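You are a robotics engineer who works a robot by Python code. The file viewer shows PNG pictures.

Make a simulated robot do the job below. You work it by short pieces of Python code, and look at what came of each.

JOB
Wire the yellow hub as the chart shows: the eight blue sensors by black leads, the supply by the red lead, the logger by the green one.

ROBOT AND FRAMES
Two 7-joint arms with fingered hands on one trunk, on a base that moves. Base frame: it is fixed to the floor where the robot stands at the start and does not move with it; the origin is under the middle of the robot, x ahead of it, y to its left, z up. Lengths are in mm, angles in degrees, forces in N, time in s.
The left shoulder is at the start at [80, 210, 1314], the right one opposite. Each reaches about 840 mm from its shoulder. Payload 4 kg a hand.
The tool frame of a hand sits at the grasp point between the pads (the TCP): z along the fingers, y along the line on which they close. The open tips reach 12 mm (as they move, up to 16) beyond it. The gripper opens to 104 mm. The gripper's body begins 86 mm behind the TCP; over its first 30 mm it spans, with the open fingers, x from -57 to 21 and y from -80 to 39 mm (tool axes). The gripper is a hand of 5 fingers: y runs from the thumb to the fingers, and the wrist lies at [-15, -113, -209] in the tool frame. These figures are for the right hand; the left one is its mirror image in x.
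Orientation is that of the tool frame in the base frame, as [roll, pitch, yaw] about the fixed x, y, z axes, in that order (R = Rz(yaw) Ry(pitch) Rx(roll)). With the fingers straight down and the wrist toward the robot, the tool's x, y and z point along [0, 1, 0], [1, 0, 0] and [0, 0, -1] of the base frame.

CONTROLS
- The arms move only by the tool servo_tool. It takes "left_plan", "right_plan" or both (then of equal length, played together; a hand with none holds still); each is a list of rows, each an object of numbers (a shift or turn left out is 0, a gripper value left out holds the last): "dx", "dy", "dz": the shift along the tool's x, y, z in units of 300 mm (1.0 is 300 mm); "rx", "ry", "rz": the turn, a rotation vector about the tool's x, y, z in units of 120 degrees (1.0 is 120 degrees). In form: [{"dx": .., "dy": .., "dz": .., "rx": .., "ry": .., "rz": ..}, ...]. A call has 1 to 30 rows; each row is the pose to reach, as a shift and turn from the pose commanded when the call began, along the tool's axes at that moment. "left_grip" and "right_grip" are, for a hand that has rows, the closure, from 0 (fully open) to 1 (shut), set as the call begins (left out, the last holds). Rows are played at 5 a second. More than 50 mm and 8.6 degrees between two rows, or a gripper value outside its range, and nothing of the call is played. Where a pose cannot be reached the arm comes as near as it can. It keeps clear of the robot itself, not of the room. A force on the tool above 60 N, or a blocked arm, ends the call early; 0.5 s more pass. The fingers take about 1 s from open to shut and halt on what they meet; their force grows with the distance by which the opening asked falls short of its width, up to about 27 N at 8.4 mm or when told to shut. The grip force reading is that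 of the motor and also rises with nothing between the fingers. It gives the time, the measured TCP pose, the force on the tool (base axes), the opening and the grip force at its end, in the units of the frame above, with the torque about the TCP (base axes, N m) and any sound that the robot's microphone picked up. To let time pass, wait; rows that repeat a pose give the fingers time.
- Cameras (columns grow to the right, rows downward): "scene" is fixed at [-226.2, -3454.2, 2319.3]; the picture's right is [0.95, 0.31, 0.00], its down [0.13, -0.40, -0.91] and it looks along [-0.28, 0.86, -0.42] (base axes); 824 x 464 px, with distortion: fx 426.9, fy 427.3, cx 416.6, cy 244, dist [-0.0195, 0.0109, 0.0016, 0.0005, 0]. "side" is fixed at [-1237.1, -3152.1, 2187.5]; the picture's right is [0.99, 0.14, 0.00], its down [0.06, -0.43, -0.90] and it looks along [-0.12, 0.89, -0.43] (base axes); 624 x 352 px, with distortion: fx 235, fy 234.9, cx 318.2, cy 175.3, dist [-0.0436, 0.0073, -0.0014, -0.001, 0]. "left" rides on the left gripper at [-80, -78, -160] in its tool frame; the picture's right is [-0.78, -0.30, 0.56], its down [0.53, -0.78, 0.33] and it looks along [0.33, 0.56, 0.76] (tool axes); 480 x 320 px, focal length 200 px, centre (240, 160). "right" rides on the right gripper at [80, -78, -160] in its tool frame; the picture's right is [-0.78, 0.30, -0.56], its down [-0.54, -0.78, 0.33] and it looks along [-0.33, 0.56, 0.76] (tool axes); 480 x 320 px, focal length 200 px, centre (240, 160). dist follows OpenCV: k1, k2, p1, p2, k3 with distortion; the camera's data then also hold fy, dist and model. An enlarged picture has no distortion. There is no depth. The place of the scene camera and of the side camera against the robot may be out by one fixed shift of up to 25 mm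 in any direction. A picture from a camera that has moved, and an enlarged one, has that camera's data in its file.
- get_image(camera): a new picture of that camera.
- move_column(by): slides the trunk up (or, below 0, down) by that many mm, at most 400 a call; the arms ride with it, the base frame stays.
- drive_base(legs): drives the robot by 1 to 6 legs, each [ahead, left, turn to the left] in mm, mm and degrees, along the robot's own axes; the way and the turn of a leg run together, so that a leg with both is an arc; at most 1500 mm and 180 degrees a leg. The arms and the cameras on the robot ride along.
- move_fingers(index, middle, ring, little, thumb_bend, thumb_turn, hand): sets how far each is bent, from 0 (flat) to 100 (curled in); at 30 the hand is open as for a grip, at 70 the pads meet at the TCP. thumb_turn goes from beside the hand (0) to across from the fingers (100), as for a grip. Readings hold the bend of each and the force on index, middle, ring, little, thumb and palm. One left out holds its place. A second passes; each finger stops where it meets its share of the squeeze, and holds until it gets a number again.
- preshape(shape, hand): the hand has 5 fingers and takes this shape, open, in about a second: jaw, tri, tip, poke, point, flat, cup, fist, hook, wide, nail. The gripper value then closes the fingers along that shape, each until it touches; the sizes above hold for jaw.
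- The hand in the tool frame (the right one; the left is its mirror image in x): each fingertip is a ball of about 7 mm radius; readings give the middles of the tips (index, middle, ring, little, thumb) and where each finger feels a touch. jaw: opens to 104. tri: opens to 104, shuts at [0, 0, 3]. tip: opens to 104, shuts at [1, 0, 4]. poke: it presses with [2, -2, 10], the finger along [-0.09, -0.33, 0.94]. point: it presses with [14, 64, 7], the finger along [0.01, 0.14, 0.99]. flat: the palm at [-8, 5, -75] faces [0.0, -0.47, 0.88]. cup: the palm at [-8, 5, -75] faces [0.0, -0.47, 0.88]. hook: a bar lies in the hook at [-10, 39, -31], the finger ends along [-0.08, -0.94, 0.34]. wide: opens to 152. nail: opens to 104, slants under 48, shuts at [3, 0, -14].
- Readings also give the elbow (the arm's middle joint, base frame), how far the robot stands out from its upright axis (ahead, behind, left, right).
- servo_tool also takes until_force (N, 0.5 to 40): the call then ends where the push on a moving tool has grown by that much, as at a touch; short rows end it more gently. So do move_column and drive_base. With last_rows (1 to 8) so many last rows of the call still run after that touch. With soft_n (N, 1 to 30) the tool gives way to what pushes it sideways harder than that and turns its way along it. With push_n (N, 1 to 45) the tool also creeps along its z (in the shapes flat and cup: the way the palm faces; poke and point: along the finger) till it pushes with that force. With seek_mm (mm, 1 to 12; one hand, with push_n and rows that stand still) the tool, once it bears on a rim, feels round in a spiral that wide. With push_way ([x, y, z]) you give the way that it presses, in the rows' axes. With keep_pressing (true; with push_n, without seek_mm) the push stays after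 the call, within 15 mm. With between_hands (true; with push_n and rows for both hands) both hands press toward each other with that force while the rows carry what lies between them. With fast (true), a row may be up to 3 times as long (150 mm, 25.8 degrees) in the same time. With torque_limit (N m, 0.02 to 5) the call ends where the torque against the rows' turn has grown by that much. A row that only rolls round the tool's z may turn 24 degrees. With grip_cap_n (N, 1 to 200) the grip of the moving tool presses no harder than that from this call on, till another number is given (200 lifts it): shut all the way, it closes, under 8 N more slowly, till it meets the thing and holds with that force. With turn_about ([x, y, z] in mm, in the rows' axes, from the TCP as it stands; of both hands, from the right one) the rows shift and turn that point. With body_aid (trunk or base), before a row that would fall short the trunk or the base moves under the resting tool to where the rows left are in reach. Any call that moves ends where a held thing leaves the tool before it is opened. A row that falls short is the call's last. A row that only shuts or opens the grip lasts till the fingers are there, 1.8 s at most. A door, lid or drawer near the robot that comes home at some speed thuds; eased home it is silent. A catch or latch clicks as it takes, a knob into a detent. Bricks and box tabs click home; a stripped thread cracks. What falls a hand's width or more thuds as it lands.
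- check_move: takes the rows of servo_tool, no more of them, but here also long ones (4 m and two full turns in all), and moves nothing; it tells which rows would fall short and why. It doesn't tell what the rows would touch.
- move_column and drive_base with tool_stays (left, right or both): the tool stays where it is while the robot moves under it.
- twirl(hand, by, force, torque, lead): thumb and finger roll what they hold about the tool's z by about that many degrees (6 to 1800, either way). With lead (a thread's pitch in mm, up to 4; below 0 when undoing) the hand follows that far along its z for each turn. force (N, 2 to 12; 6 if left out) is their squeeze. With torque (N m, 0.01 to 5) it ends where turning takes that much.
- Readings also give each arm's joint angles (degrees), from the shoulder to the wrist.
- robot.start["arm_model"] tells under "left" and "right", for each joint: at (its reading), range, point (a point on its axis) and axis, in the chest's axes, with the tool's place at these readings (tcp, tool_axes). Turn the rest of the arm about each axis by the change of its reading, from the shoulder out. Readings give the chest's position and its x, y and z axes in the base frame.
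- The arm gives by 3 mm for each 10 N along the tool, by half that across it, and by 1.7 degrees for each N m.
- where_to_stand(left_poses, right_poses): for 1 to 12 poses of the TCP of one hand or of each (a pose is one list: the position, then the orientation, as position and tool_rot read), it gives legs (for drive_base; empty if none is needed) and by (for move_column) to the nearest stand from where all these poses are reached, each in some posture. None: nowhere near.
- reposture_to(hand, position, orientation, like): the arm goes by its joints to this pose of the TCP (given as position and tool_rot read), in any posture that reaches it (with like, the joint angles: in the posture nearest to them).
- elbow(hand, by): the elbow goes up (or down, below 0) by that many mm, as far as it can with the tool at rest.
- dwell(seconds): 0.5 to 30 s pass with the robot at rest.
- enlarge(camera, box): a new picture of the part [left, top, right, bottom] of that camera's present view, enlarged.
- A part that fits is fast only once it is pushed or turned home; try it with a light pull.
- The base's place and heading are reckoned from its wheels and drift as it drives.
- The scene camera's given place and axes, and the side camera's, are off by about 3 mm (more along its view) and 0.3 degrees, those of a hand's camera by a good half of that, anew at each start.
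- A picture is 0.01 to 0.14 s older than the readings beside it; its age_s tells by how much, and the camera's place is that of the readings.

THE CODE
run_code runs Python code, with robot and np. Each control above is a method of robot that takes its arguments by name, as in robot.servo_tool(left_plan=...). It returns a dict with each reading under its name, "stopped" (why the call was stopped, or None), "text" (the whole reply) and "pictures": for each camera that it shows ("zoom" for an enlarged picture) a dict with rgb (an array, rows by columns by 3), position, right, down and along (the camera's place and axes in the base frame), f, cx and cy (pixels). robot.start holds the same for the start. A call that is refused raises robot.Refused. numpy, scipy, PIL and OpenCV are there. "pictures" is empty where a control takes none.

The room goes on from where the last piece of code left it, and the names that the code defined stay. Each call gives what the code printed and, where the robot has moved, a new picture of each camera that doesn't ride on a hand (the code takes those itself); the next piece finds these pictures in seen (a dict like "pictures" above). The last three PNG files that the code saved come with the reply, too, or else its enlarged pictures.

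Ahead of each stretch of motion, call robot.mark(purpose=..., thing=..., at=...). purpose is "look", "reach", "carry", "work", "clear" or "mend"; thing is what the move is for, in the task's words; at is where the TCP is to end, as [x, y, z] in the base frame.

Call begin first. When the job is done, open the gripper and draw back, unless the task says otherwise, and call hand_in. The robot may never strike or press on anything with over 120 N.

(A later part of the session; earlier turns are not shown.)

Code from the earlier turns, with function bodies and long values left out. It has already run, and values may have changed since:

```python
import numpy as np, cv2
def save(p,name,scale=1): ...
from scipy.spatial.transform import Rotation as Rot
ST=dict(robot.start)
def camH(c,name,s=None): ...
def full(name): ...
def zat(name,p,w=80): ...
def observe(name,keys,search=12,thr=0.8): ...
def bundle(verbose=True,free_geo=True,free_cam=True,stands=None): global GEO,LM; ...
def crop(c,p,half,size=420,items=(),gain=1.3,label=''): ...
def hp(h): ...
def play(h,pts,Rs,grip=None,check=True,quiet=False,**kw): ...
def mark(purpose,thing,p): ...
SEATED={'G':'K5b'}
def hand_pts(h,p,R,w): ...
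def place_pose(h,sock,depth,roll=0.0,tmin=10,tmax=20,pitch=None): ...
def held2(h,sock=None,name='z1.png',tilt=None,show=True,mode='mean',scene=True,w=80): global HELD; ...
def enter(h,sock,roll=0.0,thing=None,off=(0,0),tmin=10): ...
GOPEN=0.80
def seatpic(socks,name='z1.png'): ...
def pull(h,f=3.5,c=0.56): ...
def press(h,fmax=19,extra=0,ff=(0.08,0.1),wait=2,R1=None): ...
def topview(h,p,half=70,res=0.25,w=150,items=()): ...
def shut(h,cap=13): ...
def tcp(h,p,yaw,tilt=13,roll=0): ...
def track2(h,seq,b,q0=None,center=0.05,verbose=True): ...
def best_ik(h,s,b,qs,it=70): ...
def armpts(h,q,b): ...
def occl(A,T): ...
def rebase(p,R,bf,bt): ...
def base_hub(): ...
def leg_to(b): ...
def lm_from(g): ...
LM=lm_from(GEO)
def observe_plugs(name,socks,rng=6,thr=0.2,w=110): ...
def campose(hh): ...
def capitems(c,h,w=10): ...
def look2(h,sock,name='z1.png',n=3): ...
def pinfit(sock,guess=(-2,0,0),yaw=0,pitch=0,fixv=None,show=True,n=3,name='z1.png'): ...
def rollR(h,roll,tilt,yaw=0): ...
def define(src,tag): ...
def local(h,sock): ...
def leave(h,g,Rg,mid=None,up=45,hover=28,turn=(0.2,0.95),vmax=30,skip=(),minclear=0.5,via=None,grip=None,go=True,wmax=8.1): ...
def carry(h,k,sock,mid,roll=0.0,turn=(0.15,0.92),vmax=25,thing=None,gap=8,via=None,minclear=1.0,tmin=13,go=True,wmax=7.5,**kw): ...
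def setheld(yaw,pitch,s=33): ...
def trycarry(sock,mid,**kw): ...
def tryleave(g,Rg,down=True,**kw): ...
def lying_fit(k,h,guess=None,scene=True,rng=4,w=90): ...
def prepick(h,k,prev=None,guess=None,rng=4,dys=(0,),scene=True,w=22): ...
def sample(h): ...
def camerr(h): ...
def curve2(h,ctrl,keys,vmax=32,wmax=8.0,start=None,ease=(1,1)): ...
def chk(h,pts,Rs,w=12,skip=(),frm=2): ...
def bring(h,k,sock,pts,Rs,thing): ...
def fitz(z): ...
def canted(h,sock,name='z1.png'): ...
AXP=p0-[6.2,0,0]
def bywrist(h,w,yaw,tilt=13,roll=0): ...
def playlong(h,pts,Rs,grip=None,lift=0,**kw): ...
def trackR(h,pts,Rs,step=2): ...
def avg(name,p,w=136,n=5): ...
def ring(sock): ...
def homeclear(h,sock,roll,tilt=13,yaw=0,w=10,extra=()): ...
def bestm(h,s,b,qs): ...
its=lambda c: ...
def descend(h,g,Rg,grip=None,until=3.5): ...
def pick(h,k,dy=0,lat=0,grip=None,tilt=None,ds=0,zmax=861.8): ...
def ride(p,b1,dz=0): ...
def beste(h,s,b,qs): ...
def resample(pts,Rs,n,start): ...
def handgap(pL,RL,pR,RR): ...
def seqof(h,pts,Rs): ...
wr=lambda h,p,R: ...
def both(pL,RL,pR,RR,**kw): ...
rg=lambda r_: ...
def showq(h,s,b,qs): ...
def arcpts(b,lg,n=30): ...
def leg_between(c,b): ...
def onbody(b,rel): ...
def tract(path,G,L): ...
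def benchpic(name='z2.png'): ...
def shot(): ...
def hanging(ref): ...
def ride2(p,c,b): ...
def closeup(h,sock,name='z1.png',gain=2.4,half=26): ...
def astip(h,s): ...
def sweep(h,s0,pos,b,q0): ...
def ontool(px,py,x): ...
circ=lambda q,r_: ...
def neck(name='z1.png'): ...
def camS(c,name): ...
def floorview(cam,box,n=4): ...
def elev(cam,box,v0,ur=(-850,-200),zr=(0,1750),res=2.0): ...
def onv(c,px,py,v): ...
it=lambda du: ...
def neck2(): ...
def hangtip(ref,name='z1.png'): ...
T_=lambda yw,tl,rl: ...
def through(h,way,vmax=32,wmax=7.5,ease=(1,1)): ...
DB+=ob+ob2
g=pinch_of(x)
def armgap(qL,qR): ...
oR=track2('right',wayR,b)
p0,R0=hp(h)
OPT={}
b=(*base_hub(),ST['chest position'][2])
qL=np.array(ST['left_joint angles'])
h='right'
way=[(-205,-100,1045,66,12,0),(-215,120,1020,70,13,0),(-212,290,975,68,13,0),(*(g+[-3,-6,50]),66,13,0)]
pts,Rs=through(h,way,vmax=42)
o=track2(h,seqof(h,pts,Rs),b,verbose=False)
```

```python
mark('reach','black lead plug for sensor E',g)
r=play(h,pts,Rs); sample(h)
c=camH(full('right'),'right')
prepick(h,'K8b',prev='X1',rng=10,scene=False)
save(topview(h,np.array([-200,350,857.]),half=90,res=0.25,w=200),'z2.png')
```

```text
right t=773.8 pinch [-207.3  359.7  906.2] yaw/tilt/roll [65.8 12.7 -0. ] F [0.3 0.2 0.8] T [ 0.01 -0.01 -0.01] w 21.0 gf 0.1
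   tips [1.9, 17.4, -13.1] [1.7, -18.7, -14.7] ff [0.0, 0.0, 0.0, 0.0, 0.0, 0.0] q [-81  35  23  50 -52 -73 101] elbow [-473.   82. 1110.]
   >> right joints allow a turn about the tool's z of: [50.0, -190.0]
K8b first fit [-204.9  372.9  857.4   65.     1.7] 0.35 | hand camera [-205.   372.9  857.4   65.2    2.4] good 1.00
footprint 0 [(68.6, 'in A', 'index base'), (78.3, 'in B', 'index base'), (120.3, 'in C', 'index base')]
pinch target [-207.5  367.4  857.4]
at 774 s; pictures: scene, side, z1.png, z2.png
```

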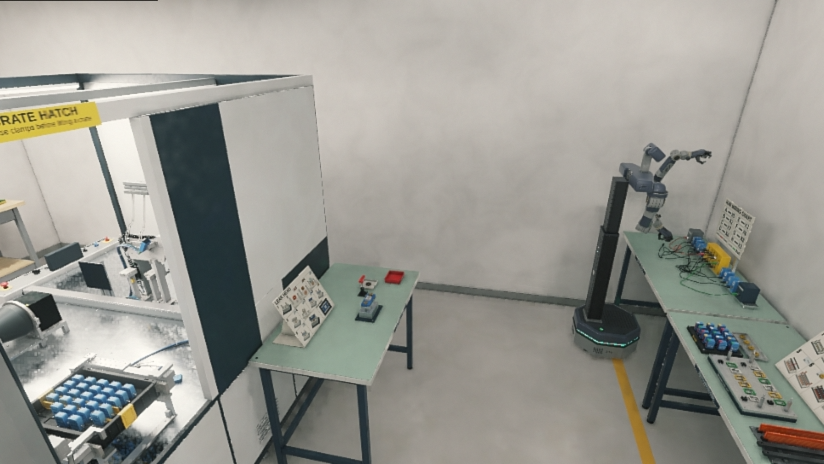

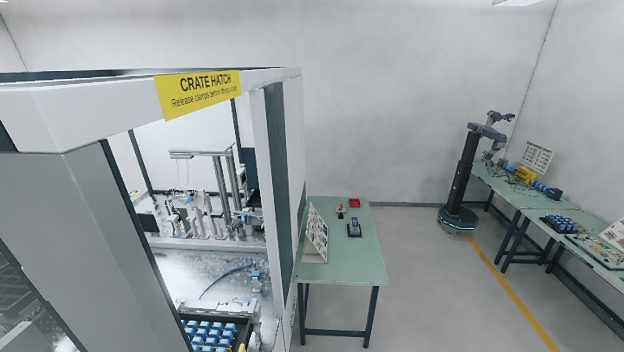

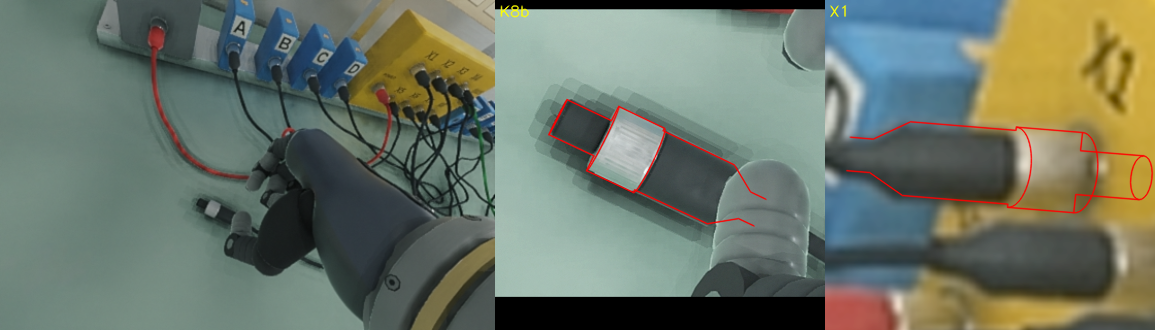

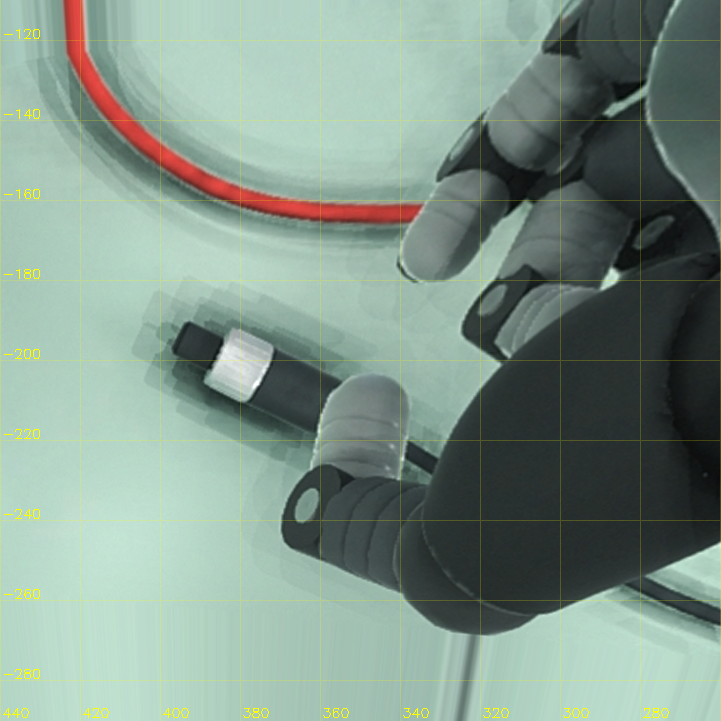

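```python
CUR='K8b'; ok=pick('right','K8b'); print(ok)
save(zat('scene',[-200,150,900],136)['rgb'],'z2.png',1.4)
```

```text
right t=777.3 pinch [-206.4  368.7  859. ] yaw/tilt/roll [65.3 13.2  0.1] F [-0.2  0.6  0.3] T [-0.   -0.01 -0.04] w 20.9 gf 0.0
   tips [1.9, 17.4, -13.1] [1.7, -18.7, -14.7] ff [0.0, 0.0, 0.1, 0.0, 0.0, 0.0] q [-78  38  21  35 -55 -66 111] elbow [-462.   96. 1118.]
   >> right joints allow a turn about the tool's z of: [30.0, -70.0] | stopped in row 14 (right hand): the force on the tool changed by as much as was asked; the commanded pose now lies on the row's line, as far along as the tool got
right t=779.2 pinch [-208.   368.9  857.2] yaw/tilt/roll [65.5 13.3  0.2] F [-0.8 -0.2  4.5] T [-0.02  0.02 -0.01] w 10.4 gf 12.7
   tips [3.0, 11.4, -14.7] [2.5, -12.8, -16.5] ff [13.2, 0.0, 0.0, 0.0, 13.7, 0.0] q [-78  38  21  35 -55 -65 111] elbow [-462.   96. 1118.]
   >> left_mean force: [-0.07, -0.16, 0.5] | right_mean force: [-0.69, -0.29, 3.52] | right_touch: [[3.2, 8.2, -14.4], -, -, -, [2.2, -9.7, -13.9]] | right joints allow a turn about the tool's z of: [20.0, -70.0]
held: tip [-195.5  396.5  857.6] yaw,pitch [66.8  1. ] good 0.80 grip pt [0.6 0.2] s 30.3 in-hand yaw,pitch [-1.3 12.3]  
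True
at 779 s; pictures: scene, side, z1.png, z2.png
```

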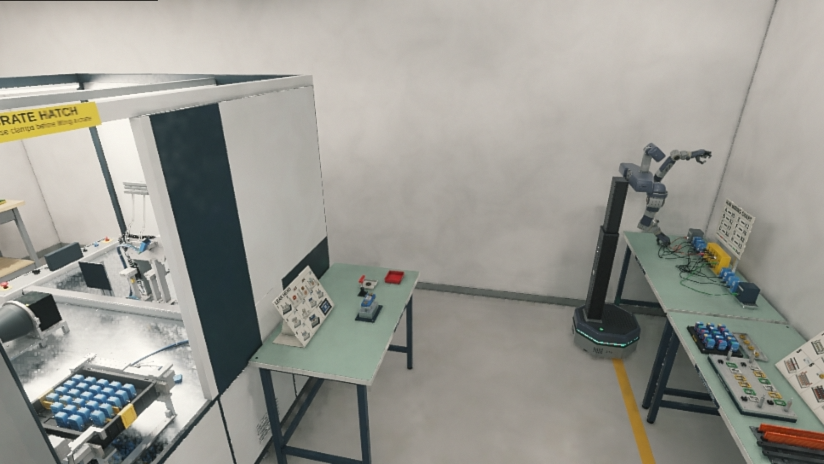

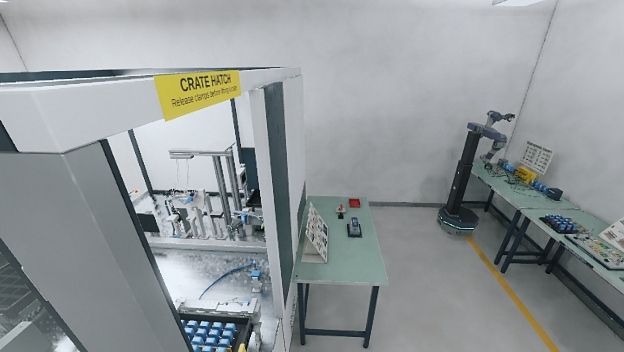

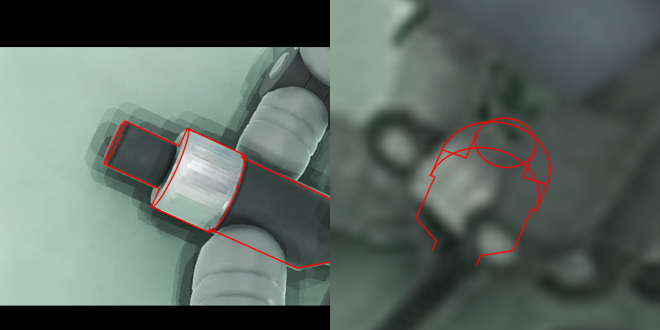

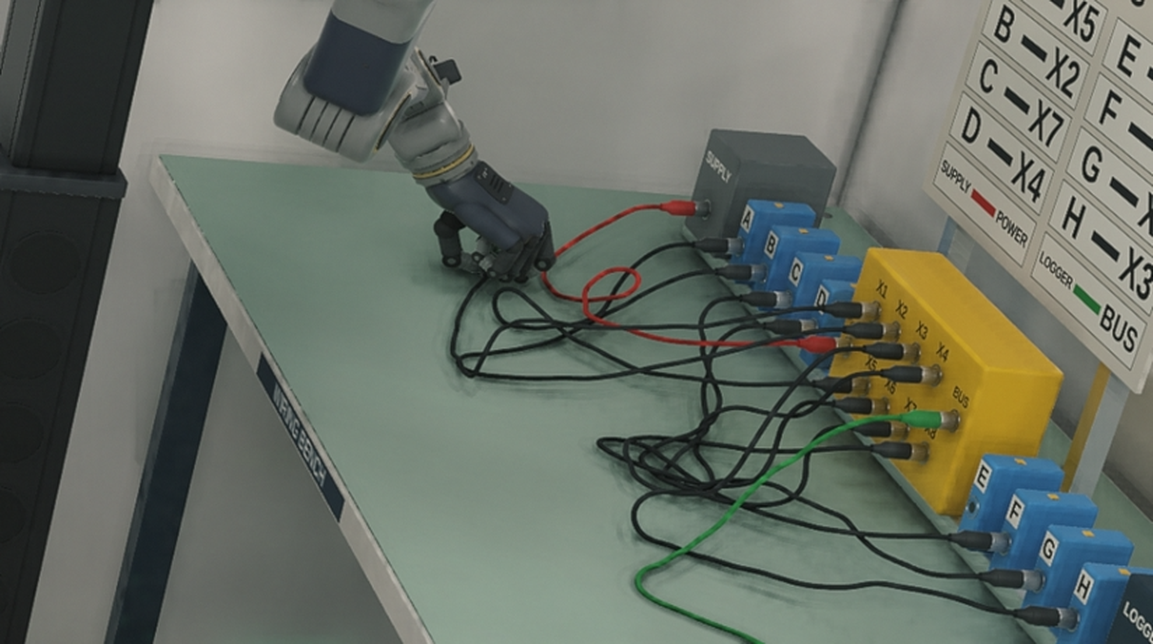

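```python
h='right'; HELD_B=dict(HELD); b=(*base_hub(),ST['chest position'][2])
e,Re=place_pose(h,'E',-10,0,12); se=seqof(h,[e],[Re])[0]; print(np.round(se,1))
green=np.array([(-40,-104,949),(-90,-112,935),(-140,-135,900),(-200,-190,868),(-270,-270,852)],float); Gc=np.vstack([np.linspace(green[i],green[i+1],10) for i in range(4)])
cS=camH(zat('scene',[-130,-150,900],90),'scene'); save(crop(cS,np.array([-130,-150,900.]),160,640,[(Gc,(255,0,0))]),'z1.png')
way=[(-212,364,905,65,13,0),(-235,290,985,60,14,0),(-240,130,1020,48,15,0),(-200,-50,1020,28,15,0),(-125,-160,995,8,14,0),(-75,-176,955,1,13,0),(-52,-175,918,se[3],se[4],0),se]
pts,Rs=through(h,way,vmax=32); print(chk(h,pts,Rs,skip=('K8b',)))
o=track2(h,seqof(h,pts,Rs),b,verbose=False); print([(int(a[0]),int(a[1])) for a in o],o[-1][2].round(),min(armgap(qL,a[2]) for a in o))
def cordgap(h,p,R,C,w=12):
    P_,r_,I_=hand_pts(h,p,R,w); D=np.linalg.norm(P_[:,None]-C[None],axis=2)-r_[:,None]-2; return int(D.min())
print([cordgap(h,p_,R_,Gc) for p_,R_ in zip(pts,Rs)][-10:]); print(np.round(pts[:5]).tolist())
```

```text
[ -40.3 -173.1  904.7   -1.3   12.3    0. ]
(27, [(12.4, 'in BUS', 'thumb base', 26), (14.2, 'in F', 'index mid', 26)], 'every row is in reach')
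[(0, 27), (0, 26), (0, 25), (0, 24), (0, 23), (0, 22), (0, 17), (0, 14), (0, 11), (0, 10), (0, 9), (0, 9), (0, 10), (0, 11), (0, 13), (0, 15), (0, 17), (0, 19), (0, 20), (0, 22), (0, 24), (0, 26), (0, 30), (0, 33), (0, 36), (0, 39), (0, 40)] [-25.  23.  35.  68. -50. -75.  95.] 118
[110, 101, 91, 74, 55, 35, 22, 13, 9, 10]
[[-208.0, 369.0, 866.0], [-210.0, 367.0, 888.0], [-214.0, 359.0, 918.0], [-221.0, 342.0, 944.0], [-228.0, 320.0, 966.0]]
at 779 s; pictures: scene, side, z1.png
```

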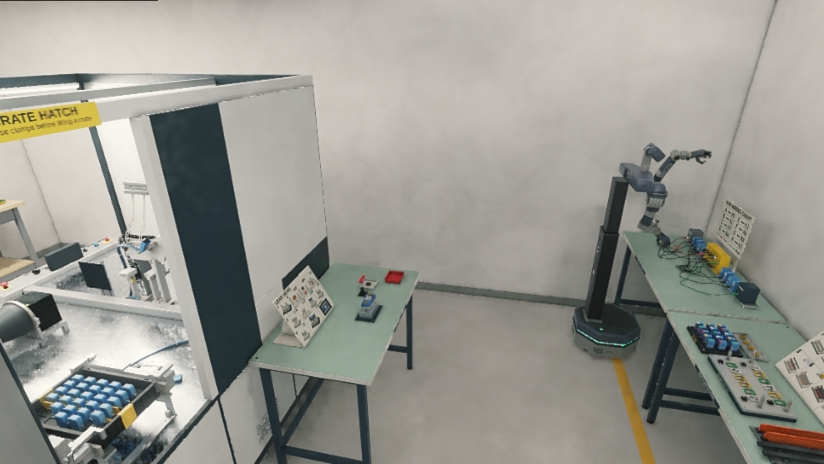

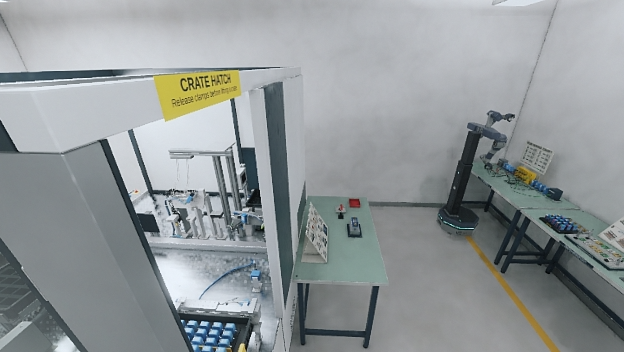

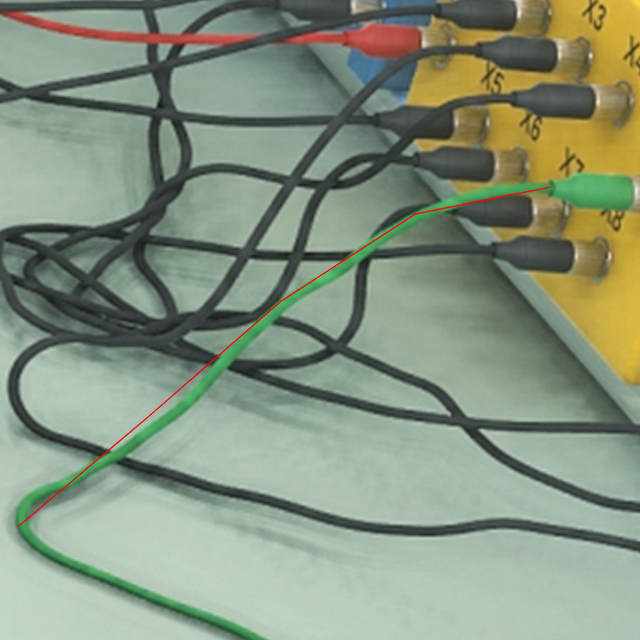

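```python
pts,Rs=through(h,way[:4],vmax=34); print(len(pts))
mark('carry','black lead plug for sensor E',e+[18,0,0])
r=play(h,[q+[0,0,1.5] for q in pts],Rs); sample(h)
held2(h,scene=False)
save(zat('scene',[-200,50,900],136)['rgb'],'z2.png',1.4); save(cv2.resize(full('right')['rgb'],(960,640)),'z3.png')
```

```text
18
right t=783.7 pinch [-199.4  -50.5 1022.7] yaw/tilt/roll [27.8 14.8 -0.2] F [-0.2  1.2 -0.1] T [ 0.03 -0.01 -0.02] w 9.7 gf 13.4
   tips [3.0, 11.4, -14.7] [2.8, -12.8, -16.2] ff [10.3, 0.0, 0.1, 0.0, 10.4, 0.0] q [ -74  -15   41  122  -30 -101   94] elbow [-525. -155. 1082.]
   >> right_touch: [[3.6, 6.8, -14.8], -, -, -, [2.9, -7.7, -15.4]] | right joints allow a turn about the tool's z of: [220.0, -80.0]
held: tip [-172.4  -37.8 1024.5] yaw,pitch [28.2  2.7] good 0.76 grip pt [ 1.6 -0.4] s 29.9 in-hand yaw,pitch [-0.4 12.2]
at 784 s; pictures: scene, side, z1.png, z2.png, z3.png
```

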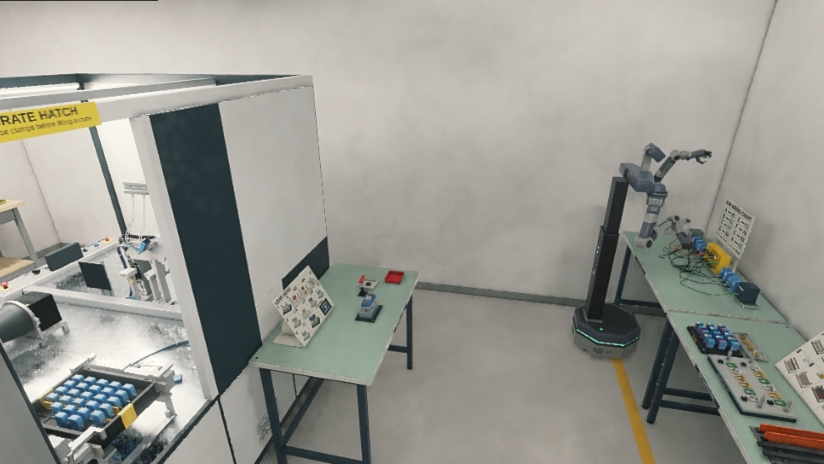

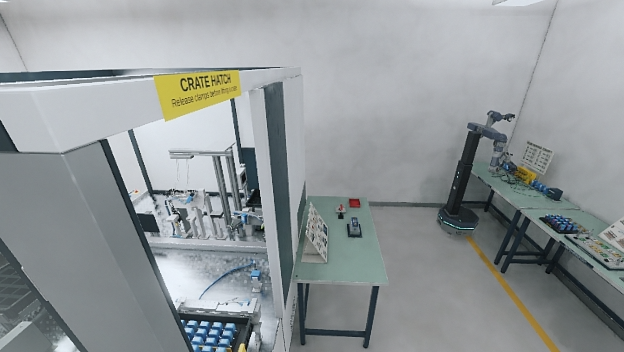

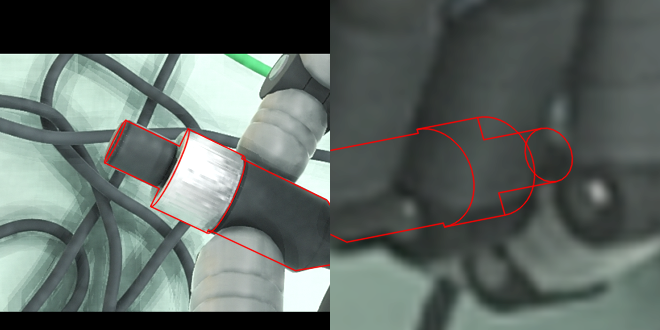

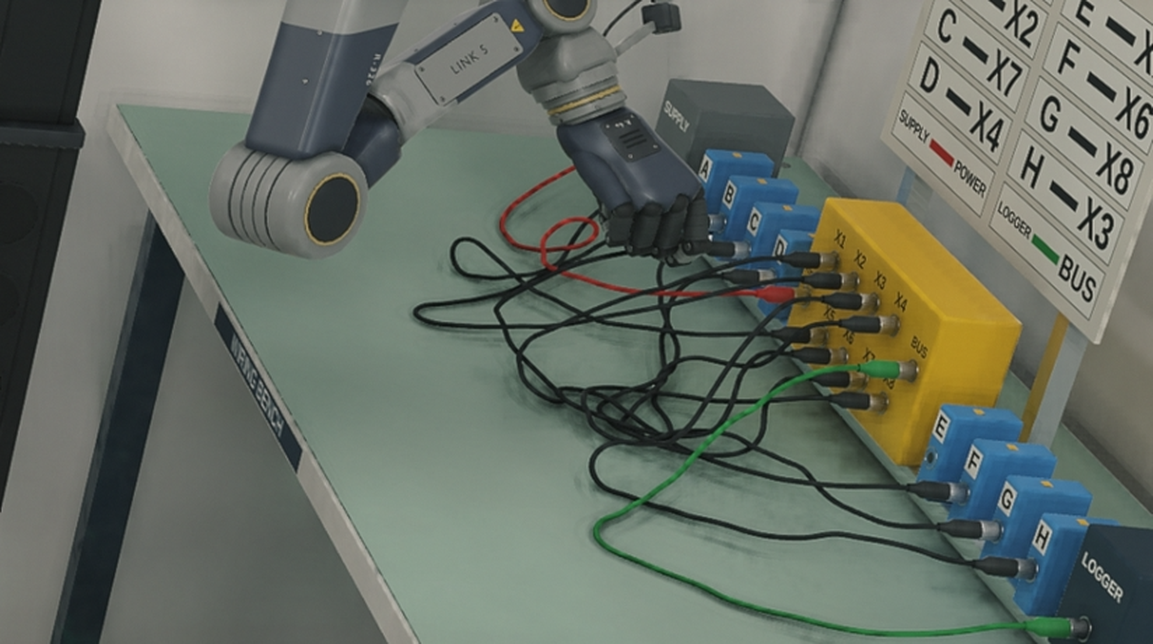

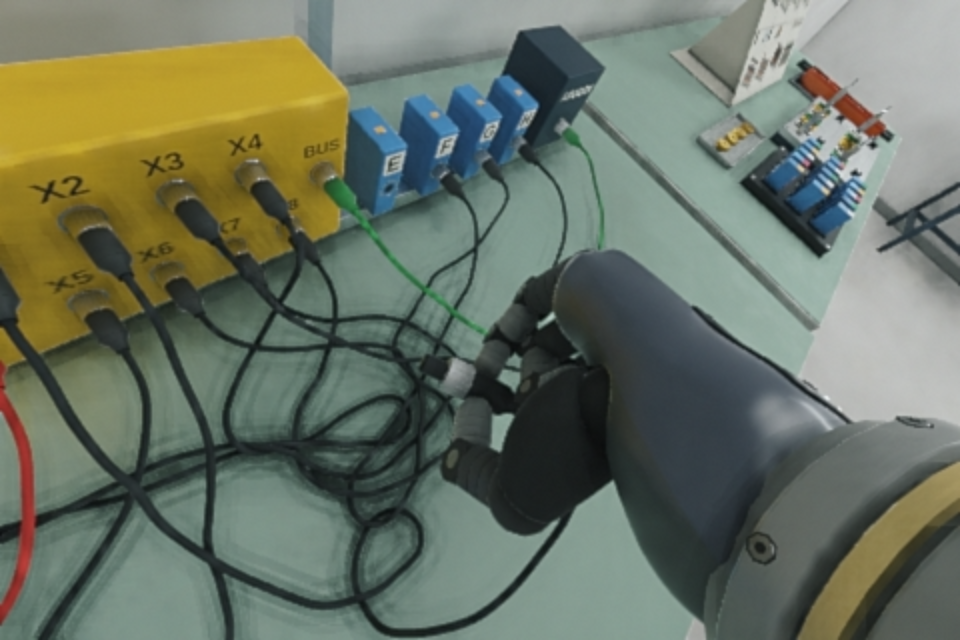

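```python
ob,ims=observe('right',['E','ledE','ledF','ledG','ledH'],search=5); DB+=ob; bundle(free_geo=False,verbose=False)
e,Re=place_pose(h,'E',-10,0,12); se=seqof(h,[e],[Re])[0]
pts,Rs=through(h,[(-130,-150,1000,9,14,0),(-76,-175,957,1,13,0),(-52,-174.5,918,se[3],se[4],0),se],vmax=26); print([cordgap(h,p_,R_,Gc) for p_,R_ in zip(pts,Rs)])
n,pc,txt=chk(h,pts,Rs,skip=('K8b',)); print(n,pc,txt)
if pc[0][0]>5:
    r=play(h,[q+[0,0,0.5] for q in pts],Rs); sample(h); sh=local(h,'E'); held2(h,'E',shift=sh); print(camerr(h).round(1)); closeup(h,'E','z2.png')
```

```text
right E 0.93 [ 0.6 -1.6] | right ledE 0.93 [ 2.2 -1.6] | right ledF 0.94 [ 2.8 -1.6] | right ledG 0.95 [ 3.4 -1.6] | right ledH 0.95 [ 4.  -1.6] | 
[119, 111, 102, 95, 84, 70, 54, 39, 26, 20, 10, 8, 9]
13 [(11.5, 'in BUS', 'thumb base', 12), (13.9, 'in F', 'index mid', 12)] every row is in reach
right t=786.9 pinch [ -40.9 -173.6  902.8] yaw/tilt/roll [-0.5 12.1 -0.1] F [-0.3  1.6 -0.5] T [0.03 0.03 0.  ] w 9.7 gf 13.0
   tips [3.0, 11.4, -14.7] [2.8, -12.8, -16.2] ff [10.1, 0.1, 0.1, 0.0, 10.2, 0.0] q [-37  30  59  67 -62 -67  89] elbow [-388.   25. 1101.]
   >> right_touch: [[3.7, 6.8, -14.2], -, -, -, [3.4, -7.3, -15.6]] | right joints allow a turn about the tool's z of: [100.0, -240.0]
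ledE [0.4 0.8] | ledF [0.6 0.8] | ledG [0.6 1. ] | ledH [0.8 1.4] | right G [0.4 3. ] 0.24 | right X8 [0.  0.3] 0.11 | right F [0.5 0.7] 0.31 | right BUS [ 0.1 -0.2] 0.20 | 
local shift [-0.5 -1. ]
held: tip [ -10.4 -174.9  900.9] yaw,pitch [ 0.5 -0.4] good 0.54 grip pt [0.5 1.8] s 30.7 in-hand yaw,pitch [-1.  12.5] scene: +3.5 along the ray (score 0.34) tip-socket [-10.4  -1.3  -3.6]
[ 1.7  0.  -0.8]
at 787 s; pictures: scene, side, z1.png, z2.png
```

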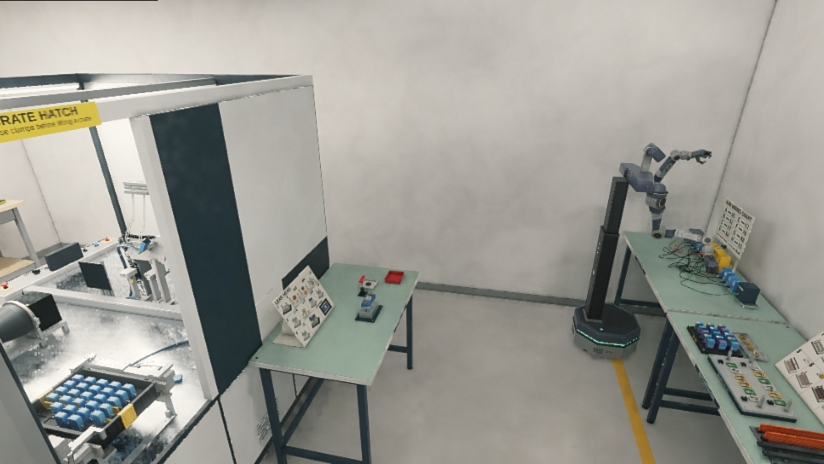

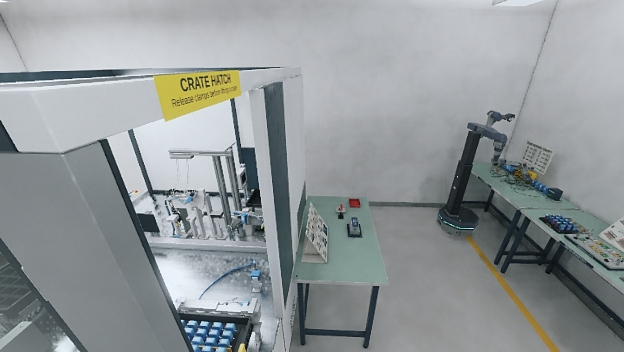

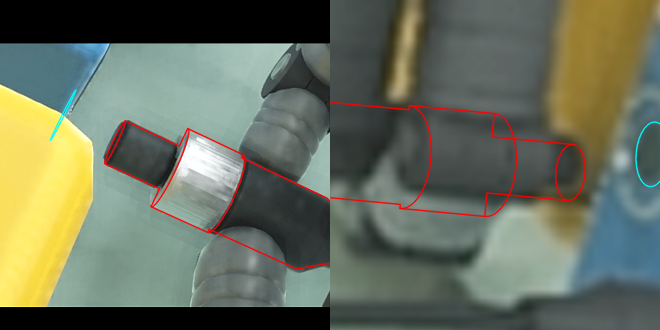

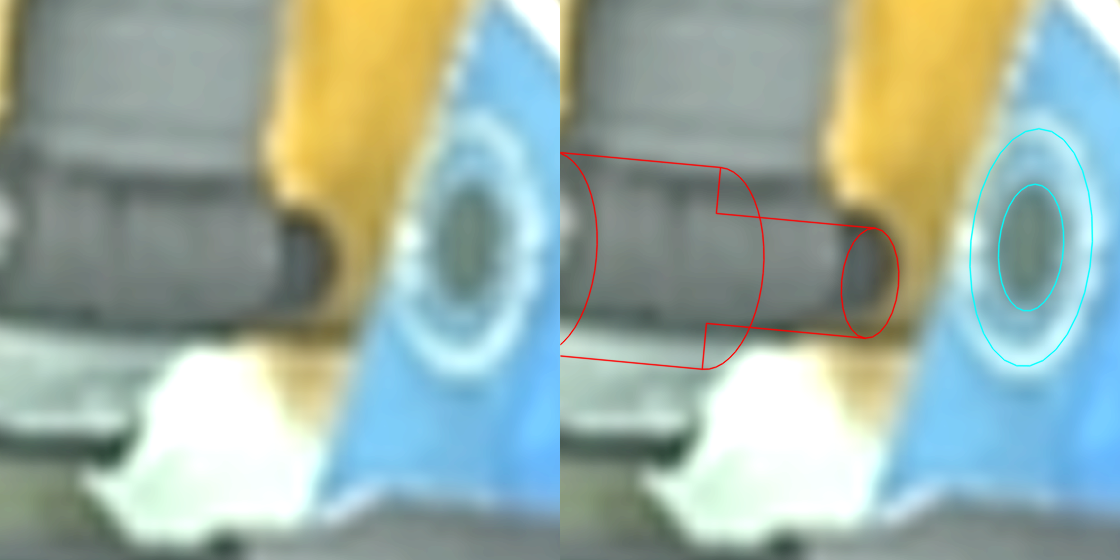

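```python
held2(h,'E',shift=sh,fixd=1.9,show=False); closeup(h,'E','z2.png')
```

```text
held: tip [ -10.  -174.3  902.4] yaw,pitch [1.  1.1] good 0.60 grip pt [0.2 1.1] s 31.2 in-hand yaw,pitch [-1.5 11. ] scene: +3.5 along the ray (score 0.34) tip-socket [-10.   -0.6  -2.1]
at 787 s; pictures: z2.png
```

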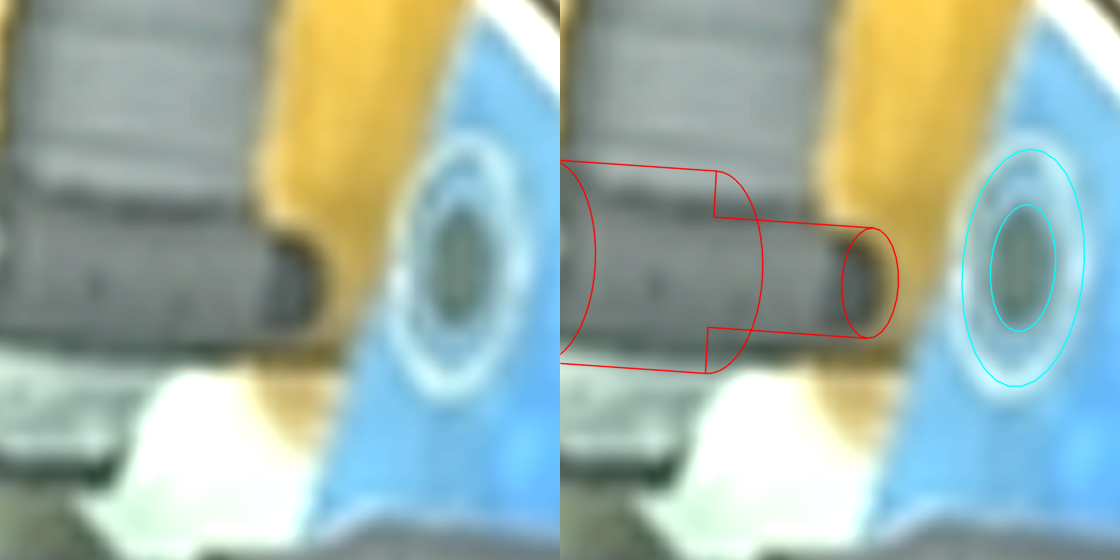

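```python
d=enter(h,'E',roll=0,tmin=12,thing='black plug into sensor E')
x=canted(h,'E'); look2(h,'E','z2.png')
```

```text
clearance at home [(7.2, 'in BUS', 'thumb base'), (8.6, 'E', 'thumb tip'), (11.4, 'in F', 'index mid')]
right t=789.2 pinch [ -26.4 -172.8  903.9] yaw/tilt/roll [-1.4 12.2  0.2] F [-1.9 -0.6 -0.4] T [ 0.03 -0.02 -0.03] w 9.7 gf 13.3
   tips [3.0, 11.4, -14.7] [2.0, -12.6, -15.9] ff [10.6, 0.1, 0.1, 0.0, 10.2, 0.1] q [-34  33  58  63 -64 -67  90] elbow [-370.   26. 1109.]
   >> right_touch: [[3.0, 7.1, -13.6], -, -, -, [1.6, -7.2, -15.1]] | right joints allow a turn about the tool's z of: [90.0, -240.0] | stopped in row 8 (right hand): the force on the tool changed by as much as was asked; the commanded pose now lies on the row's line, as far along as the tool got
depth 4.4 off axis [-0.3 -1.6]
ledE [-0.  1.] | ledF [-0.   1.4] | ledG [0.2 2. ] | ledH [0.4 2.8] | right G [0.2 3.9] 0.23 | right F [0.2 1.2] 0.29 | right BUS [-2.8 -0.5] 0.09 | 
local shift [-0.2 -1.9]
depth, dv, yaw, pitch [ 3.3 -2.7  4.6  3.1] 0.2
at 789 s; pictures: scene, side, z1.png, z2.png
```

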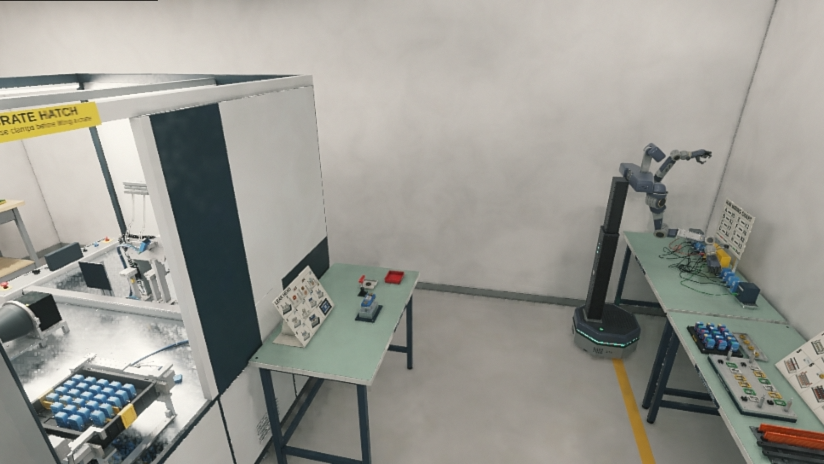

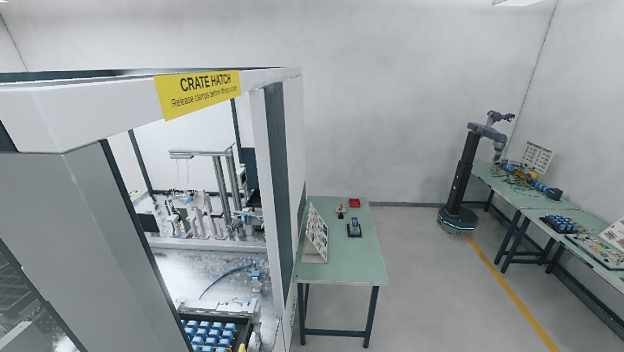

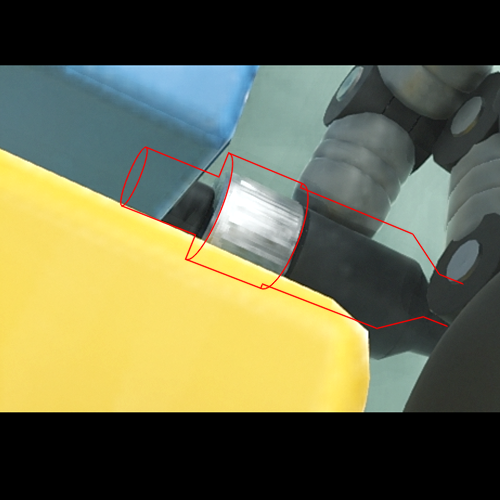

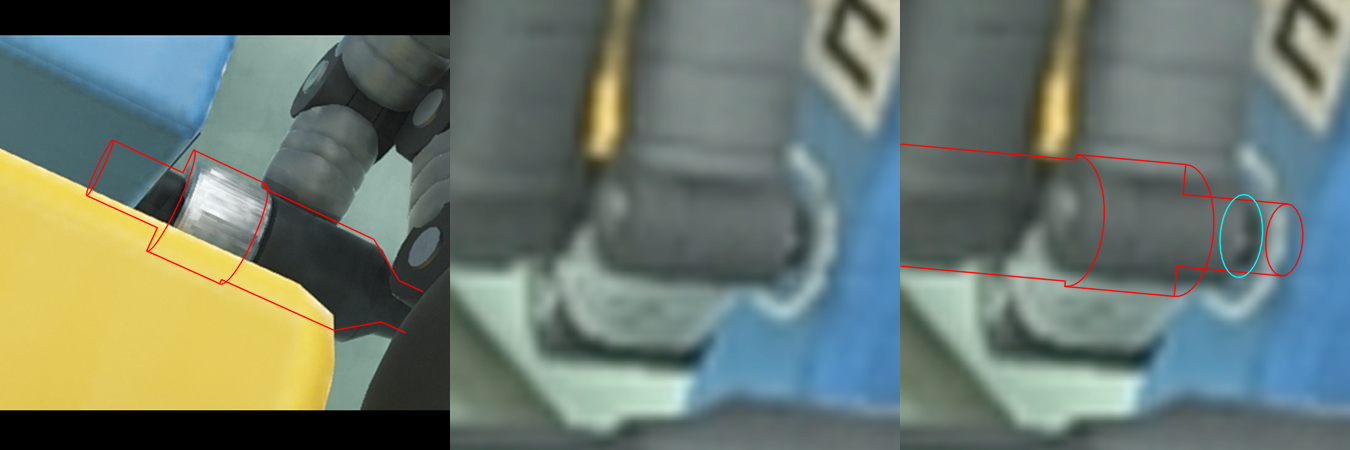

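```python
R1=Rot.from_euler('z',-1.5,degrees=True).as_matrix()@hp(h)[1]
ok=press(h,fmax=20,extra=2,R1=R1); print(ok)
if ok:
    f=pull(h)
    if f>1.0 and (hp(h)[0]-AXP)[0]>9.0: SEATED['E']='K8b'; print('SEATED')
look2(h,'E','z2.png')
```

```text
right t=792.7 pinch [ -17.  -173.6  905.2] yaw/tilt/roll [-3.5 11.5  0.4] F [-7.9  1.6 -0.3] T [-0.04 -0.14 -0.06] w 7.9 gf 27.1
   tips [4.0, 11.1, -13.8] [-0.3, -12.2, -17.0] ff [26.3, 0.0, 0.1, 0.0, 27.2, 0.1] q [-31  36  56  59 -67 -68  93] elbow [-354.   25. 1118.]
   >> right_touch: [[3.9, 7.5, -14.3], -, -, -, [0.6, -6.6, -15.9]] | right joints allow a turn about the tool's z of: [80.0, -220.0] | heard: snap | stopped in row 14 (right hand): the force on the tool changed by as much as was asked; the commanded pose now lies on the row's line, as far along as the tool got
depth 13.9 off axis [-1.2 -0.4]
True
pull: mean force [ 2.9 -0.5  0.3] moved [0.7 1.6 0.4] depth 14.6 []
SEATED
at 794 s; pictures: scene, side, z2.png
```

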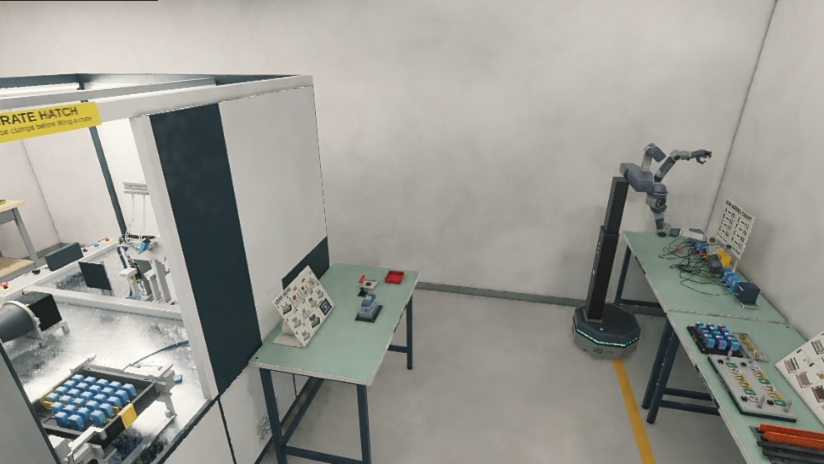

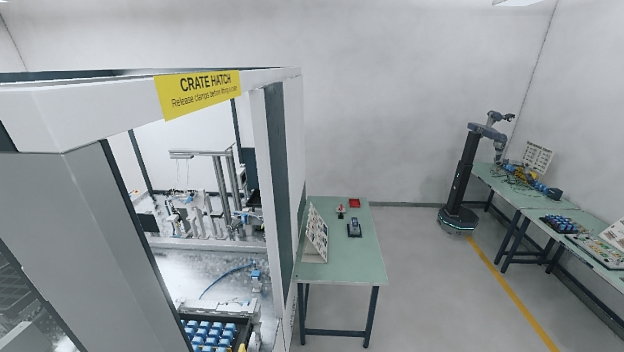

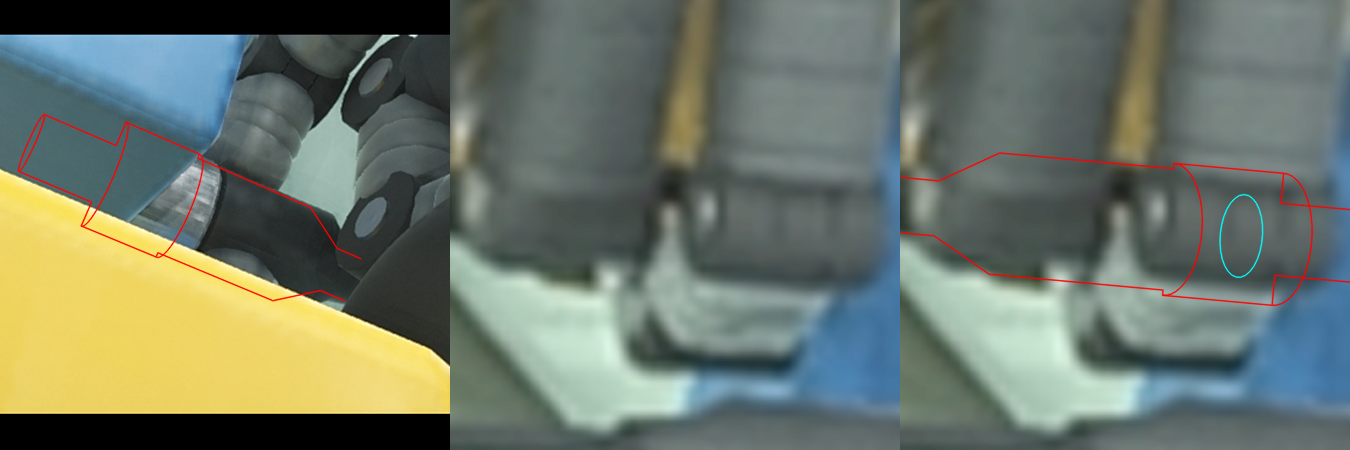

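```python
h='right'; p0,R0=hp(h); OPT={}
for i,endR in enumerate(((-130,-300,1200,55,8,-30),(-150,-280,1150,55,10,-20),(-110,-300,1280,65,5,-42))):
    way=[(*(p0-R0[:,2]*34+[-4,-2,0]),-2,12,0),(-48,-190,1000,4,13,-2),(-85,-235,1080,28,13,-12),endR]
    pts,Rs=through(h,way,vmax=34); OPT[i]=(pts,Rs); print(chk(h,pts,Rs,w=22,skip=('in E',),frm=0),min(cordgap(h,p_,R_,Gc,22) for p_,R_ in zip(pts,Rs)))
    o=track2(h,seqof(h,pts,Rs),b,verbose=False); print([(int(a[0]),int(a[1])) for a in o],o[-1][3].round())
    A=armpts(h,o[-1][2],b); print({k:occl(A,LM[k]) for k in ('SUPPLY','A','C','POWER','X1','X4','E','H')})
```

```text
(14, [(2.2, 'in BUS', 'thumb base', 0), (10.2, 'E', 'thumb tip', 0)], 'every row is in reach') 10
[(0, 46), (0, 43), (0, 41), (0, 40), (0, 40), (0, 41), (0, 40), (0, 35), (0, 30), (0, 26), (0, 23), (0, 21), (0, 20), (0, 20)] [-386.  -37. 1086.]
{'SUPPLY': 39, 'A': 46, 'C': 56, 'POWER': 56, 'X1': 24, 'X4': 46, 'E': 144, 'H': 232}
(13, [(2.2, 'in BUS', 'thumb base', 0), (10.3, 'E', 'thumb tip', 0)], 'every row is in reach') 10
[(0, 46), (0, 43), (0, 41), (0, 40), (0, 40), (0, 42), (0, 40), (0, 34), (0, 29), (0, 24), (0, 21), (0, 20), (0, 20)] [-422.  -37. 1076.]
{'SUPPLY': 8, 'A': 9, 'C': 11, 'POWER': 4, 'X1': -27, 'X4': 10, 'E': 114, 'H': 211}
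(16, [(2.2, 'in BUS', 'thumb base', 0), (10.3, 'E', 'thumb tip', 0)], 'every row is in reach') 10
[(0, 46), (0, 43), (0, 41), (0, 40), (0, 40), (0, 41), (0, 39), (0, 34), (0, 30), (0, 26), (0, 23), (0, 21), (0, 20), (0, 20), (0, 20), (0, 20)] [-328.  -56. 1110.]
{'SUPPLY': 38, 'A': 75, 'C': 122, 'POWER': 134, 'X1': 102, 'X4': 127, 'E': 218, 'H': 296}
at 794 s; pictures: scene, side
```

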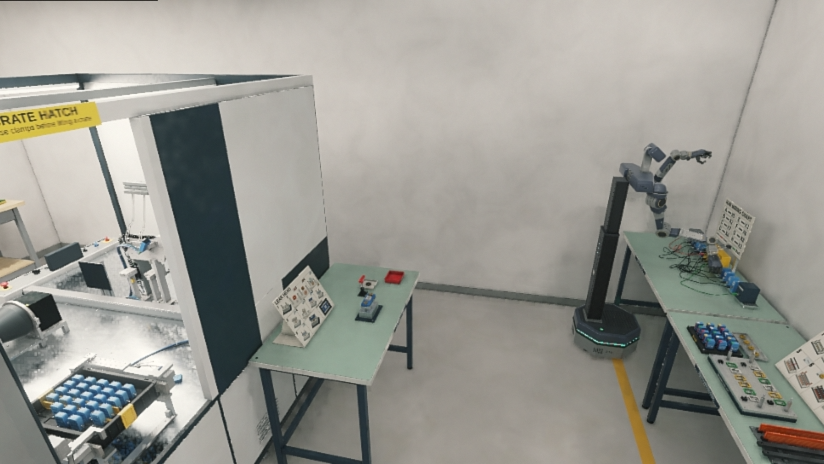

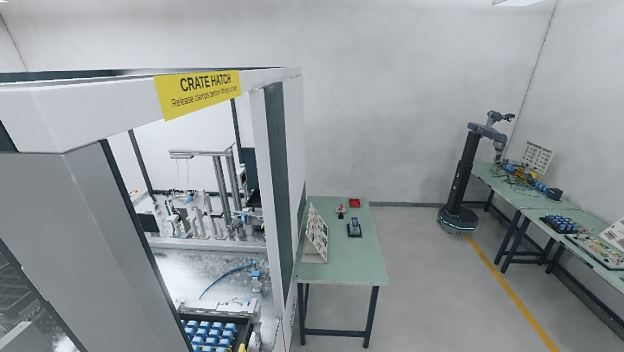

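```python
pts,Rs=OPT[0]; sft=np.array([0,-1.5,0]); pts=[q+sft for q in pts]
mark('clear','black plug in sensor E',pts[-1])
r=play(h,[p0+0.4*sft,p0+sft]+pts,[R0,R0]+Rs,grip=GOPEN)
seatpic(['A','B','C','D','E','F','G','H','SUPPLY','LOGGER','POWER','BUS'],'z1.png')
seatpic(['X1','X2','X3','X4','X5','X6','X7','X8'],'z2.png')
save(zat('scene',[-100,0,920],150)['rgb'],'z3.png',1.6)
```

```text
right t=797.8 pinch [-133.2 -303.1 1199. ] yaw/tilt/roll [59.   7.1 29.8] F [ 0.6 -0.8  0. ] T [ 0.02  0.02 -0.02] w 21.4 gf 0.1
   tips [3.1, 18.0, -14.1] [1.7, -17.6, -15.2] ff [0.0, 0.1, 0.0, 0.1, 0.0, 0.1] q [ -8  22  58 126  10 -76 -19] elbow [-392.  -41. 1081.]
   >> right joints allow a turn about the tool's z of: [230.0, -230.0]
at 798 s; pictures: scene, side, z1.png, z2.png, z3.png
```

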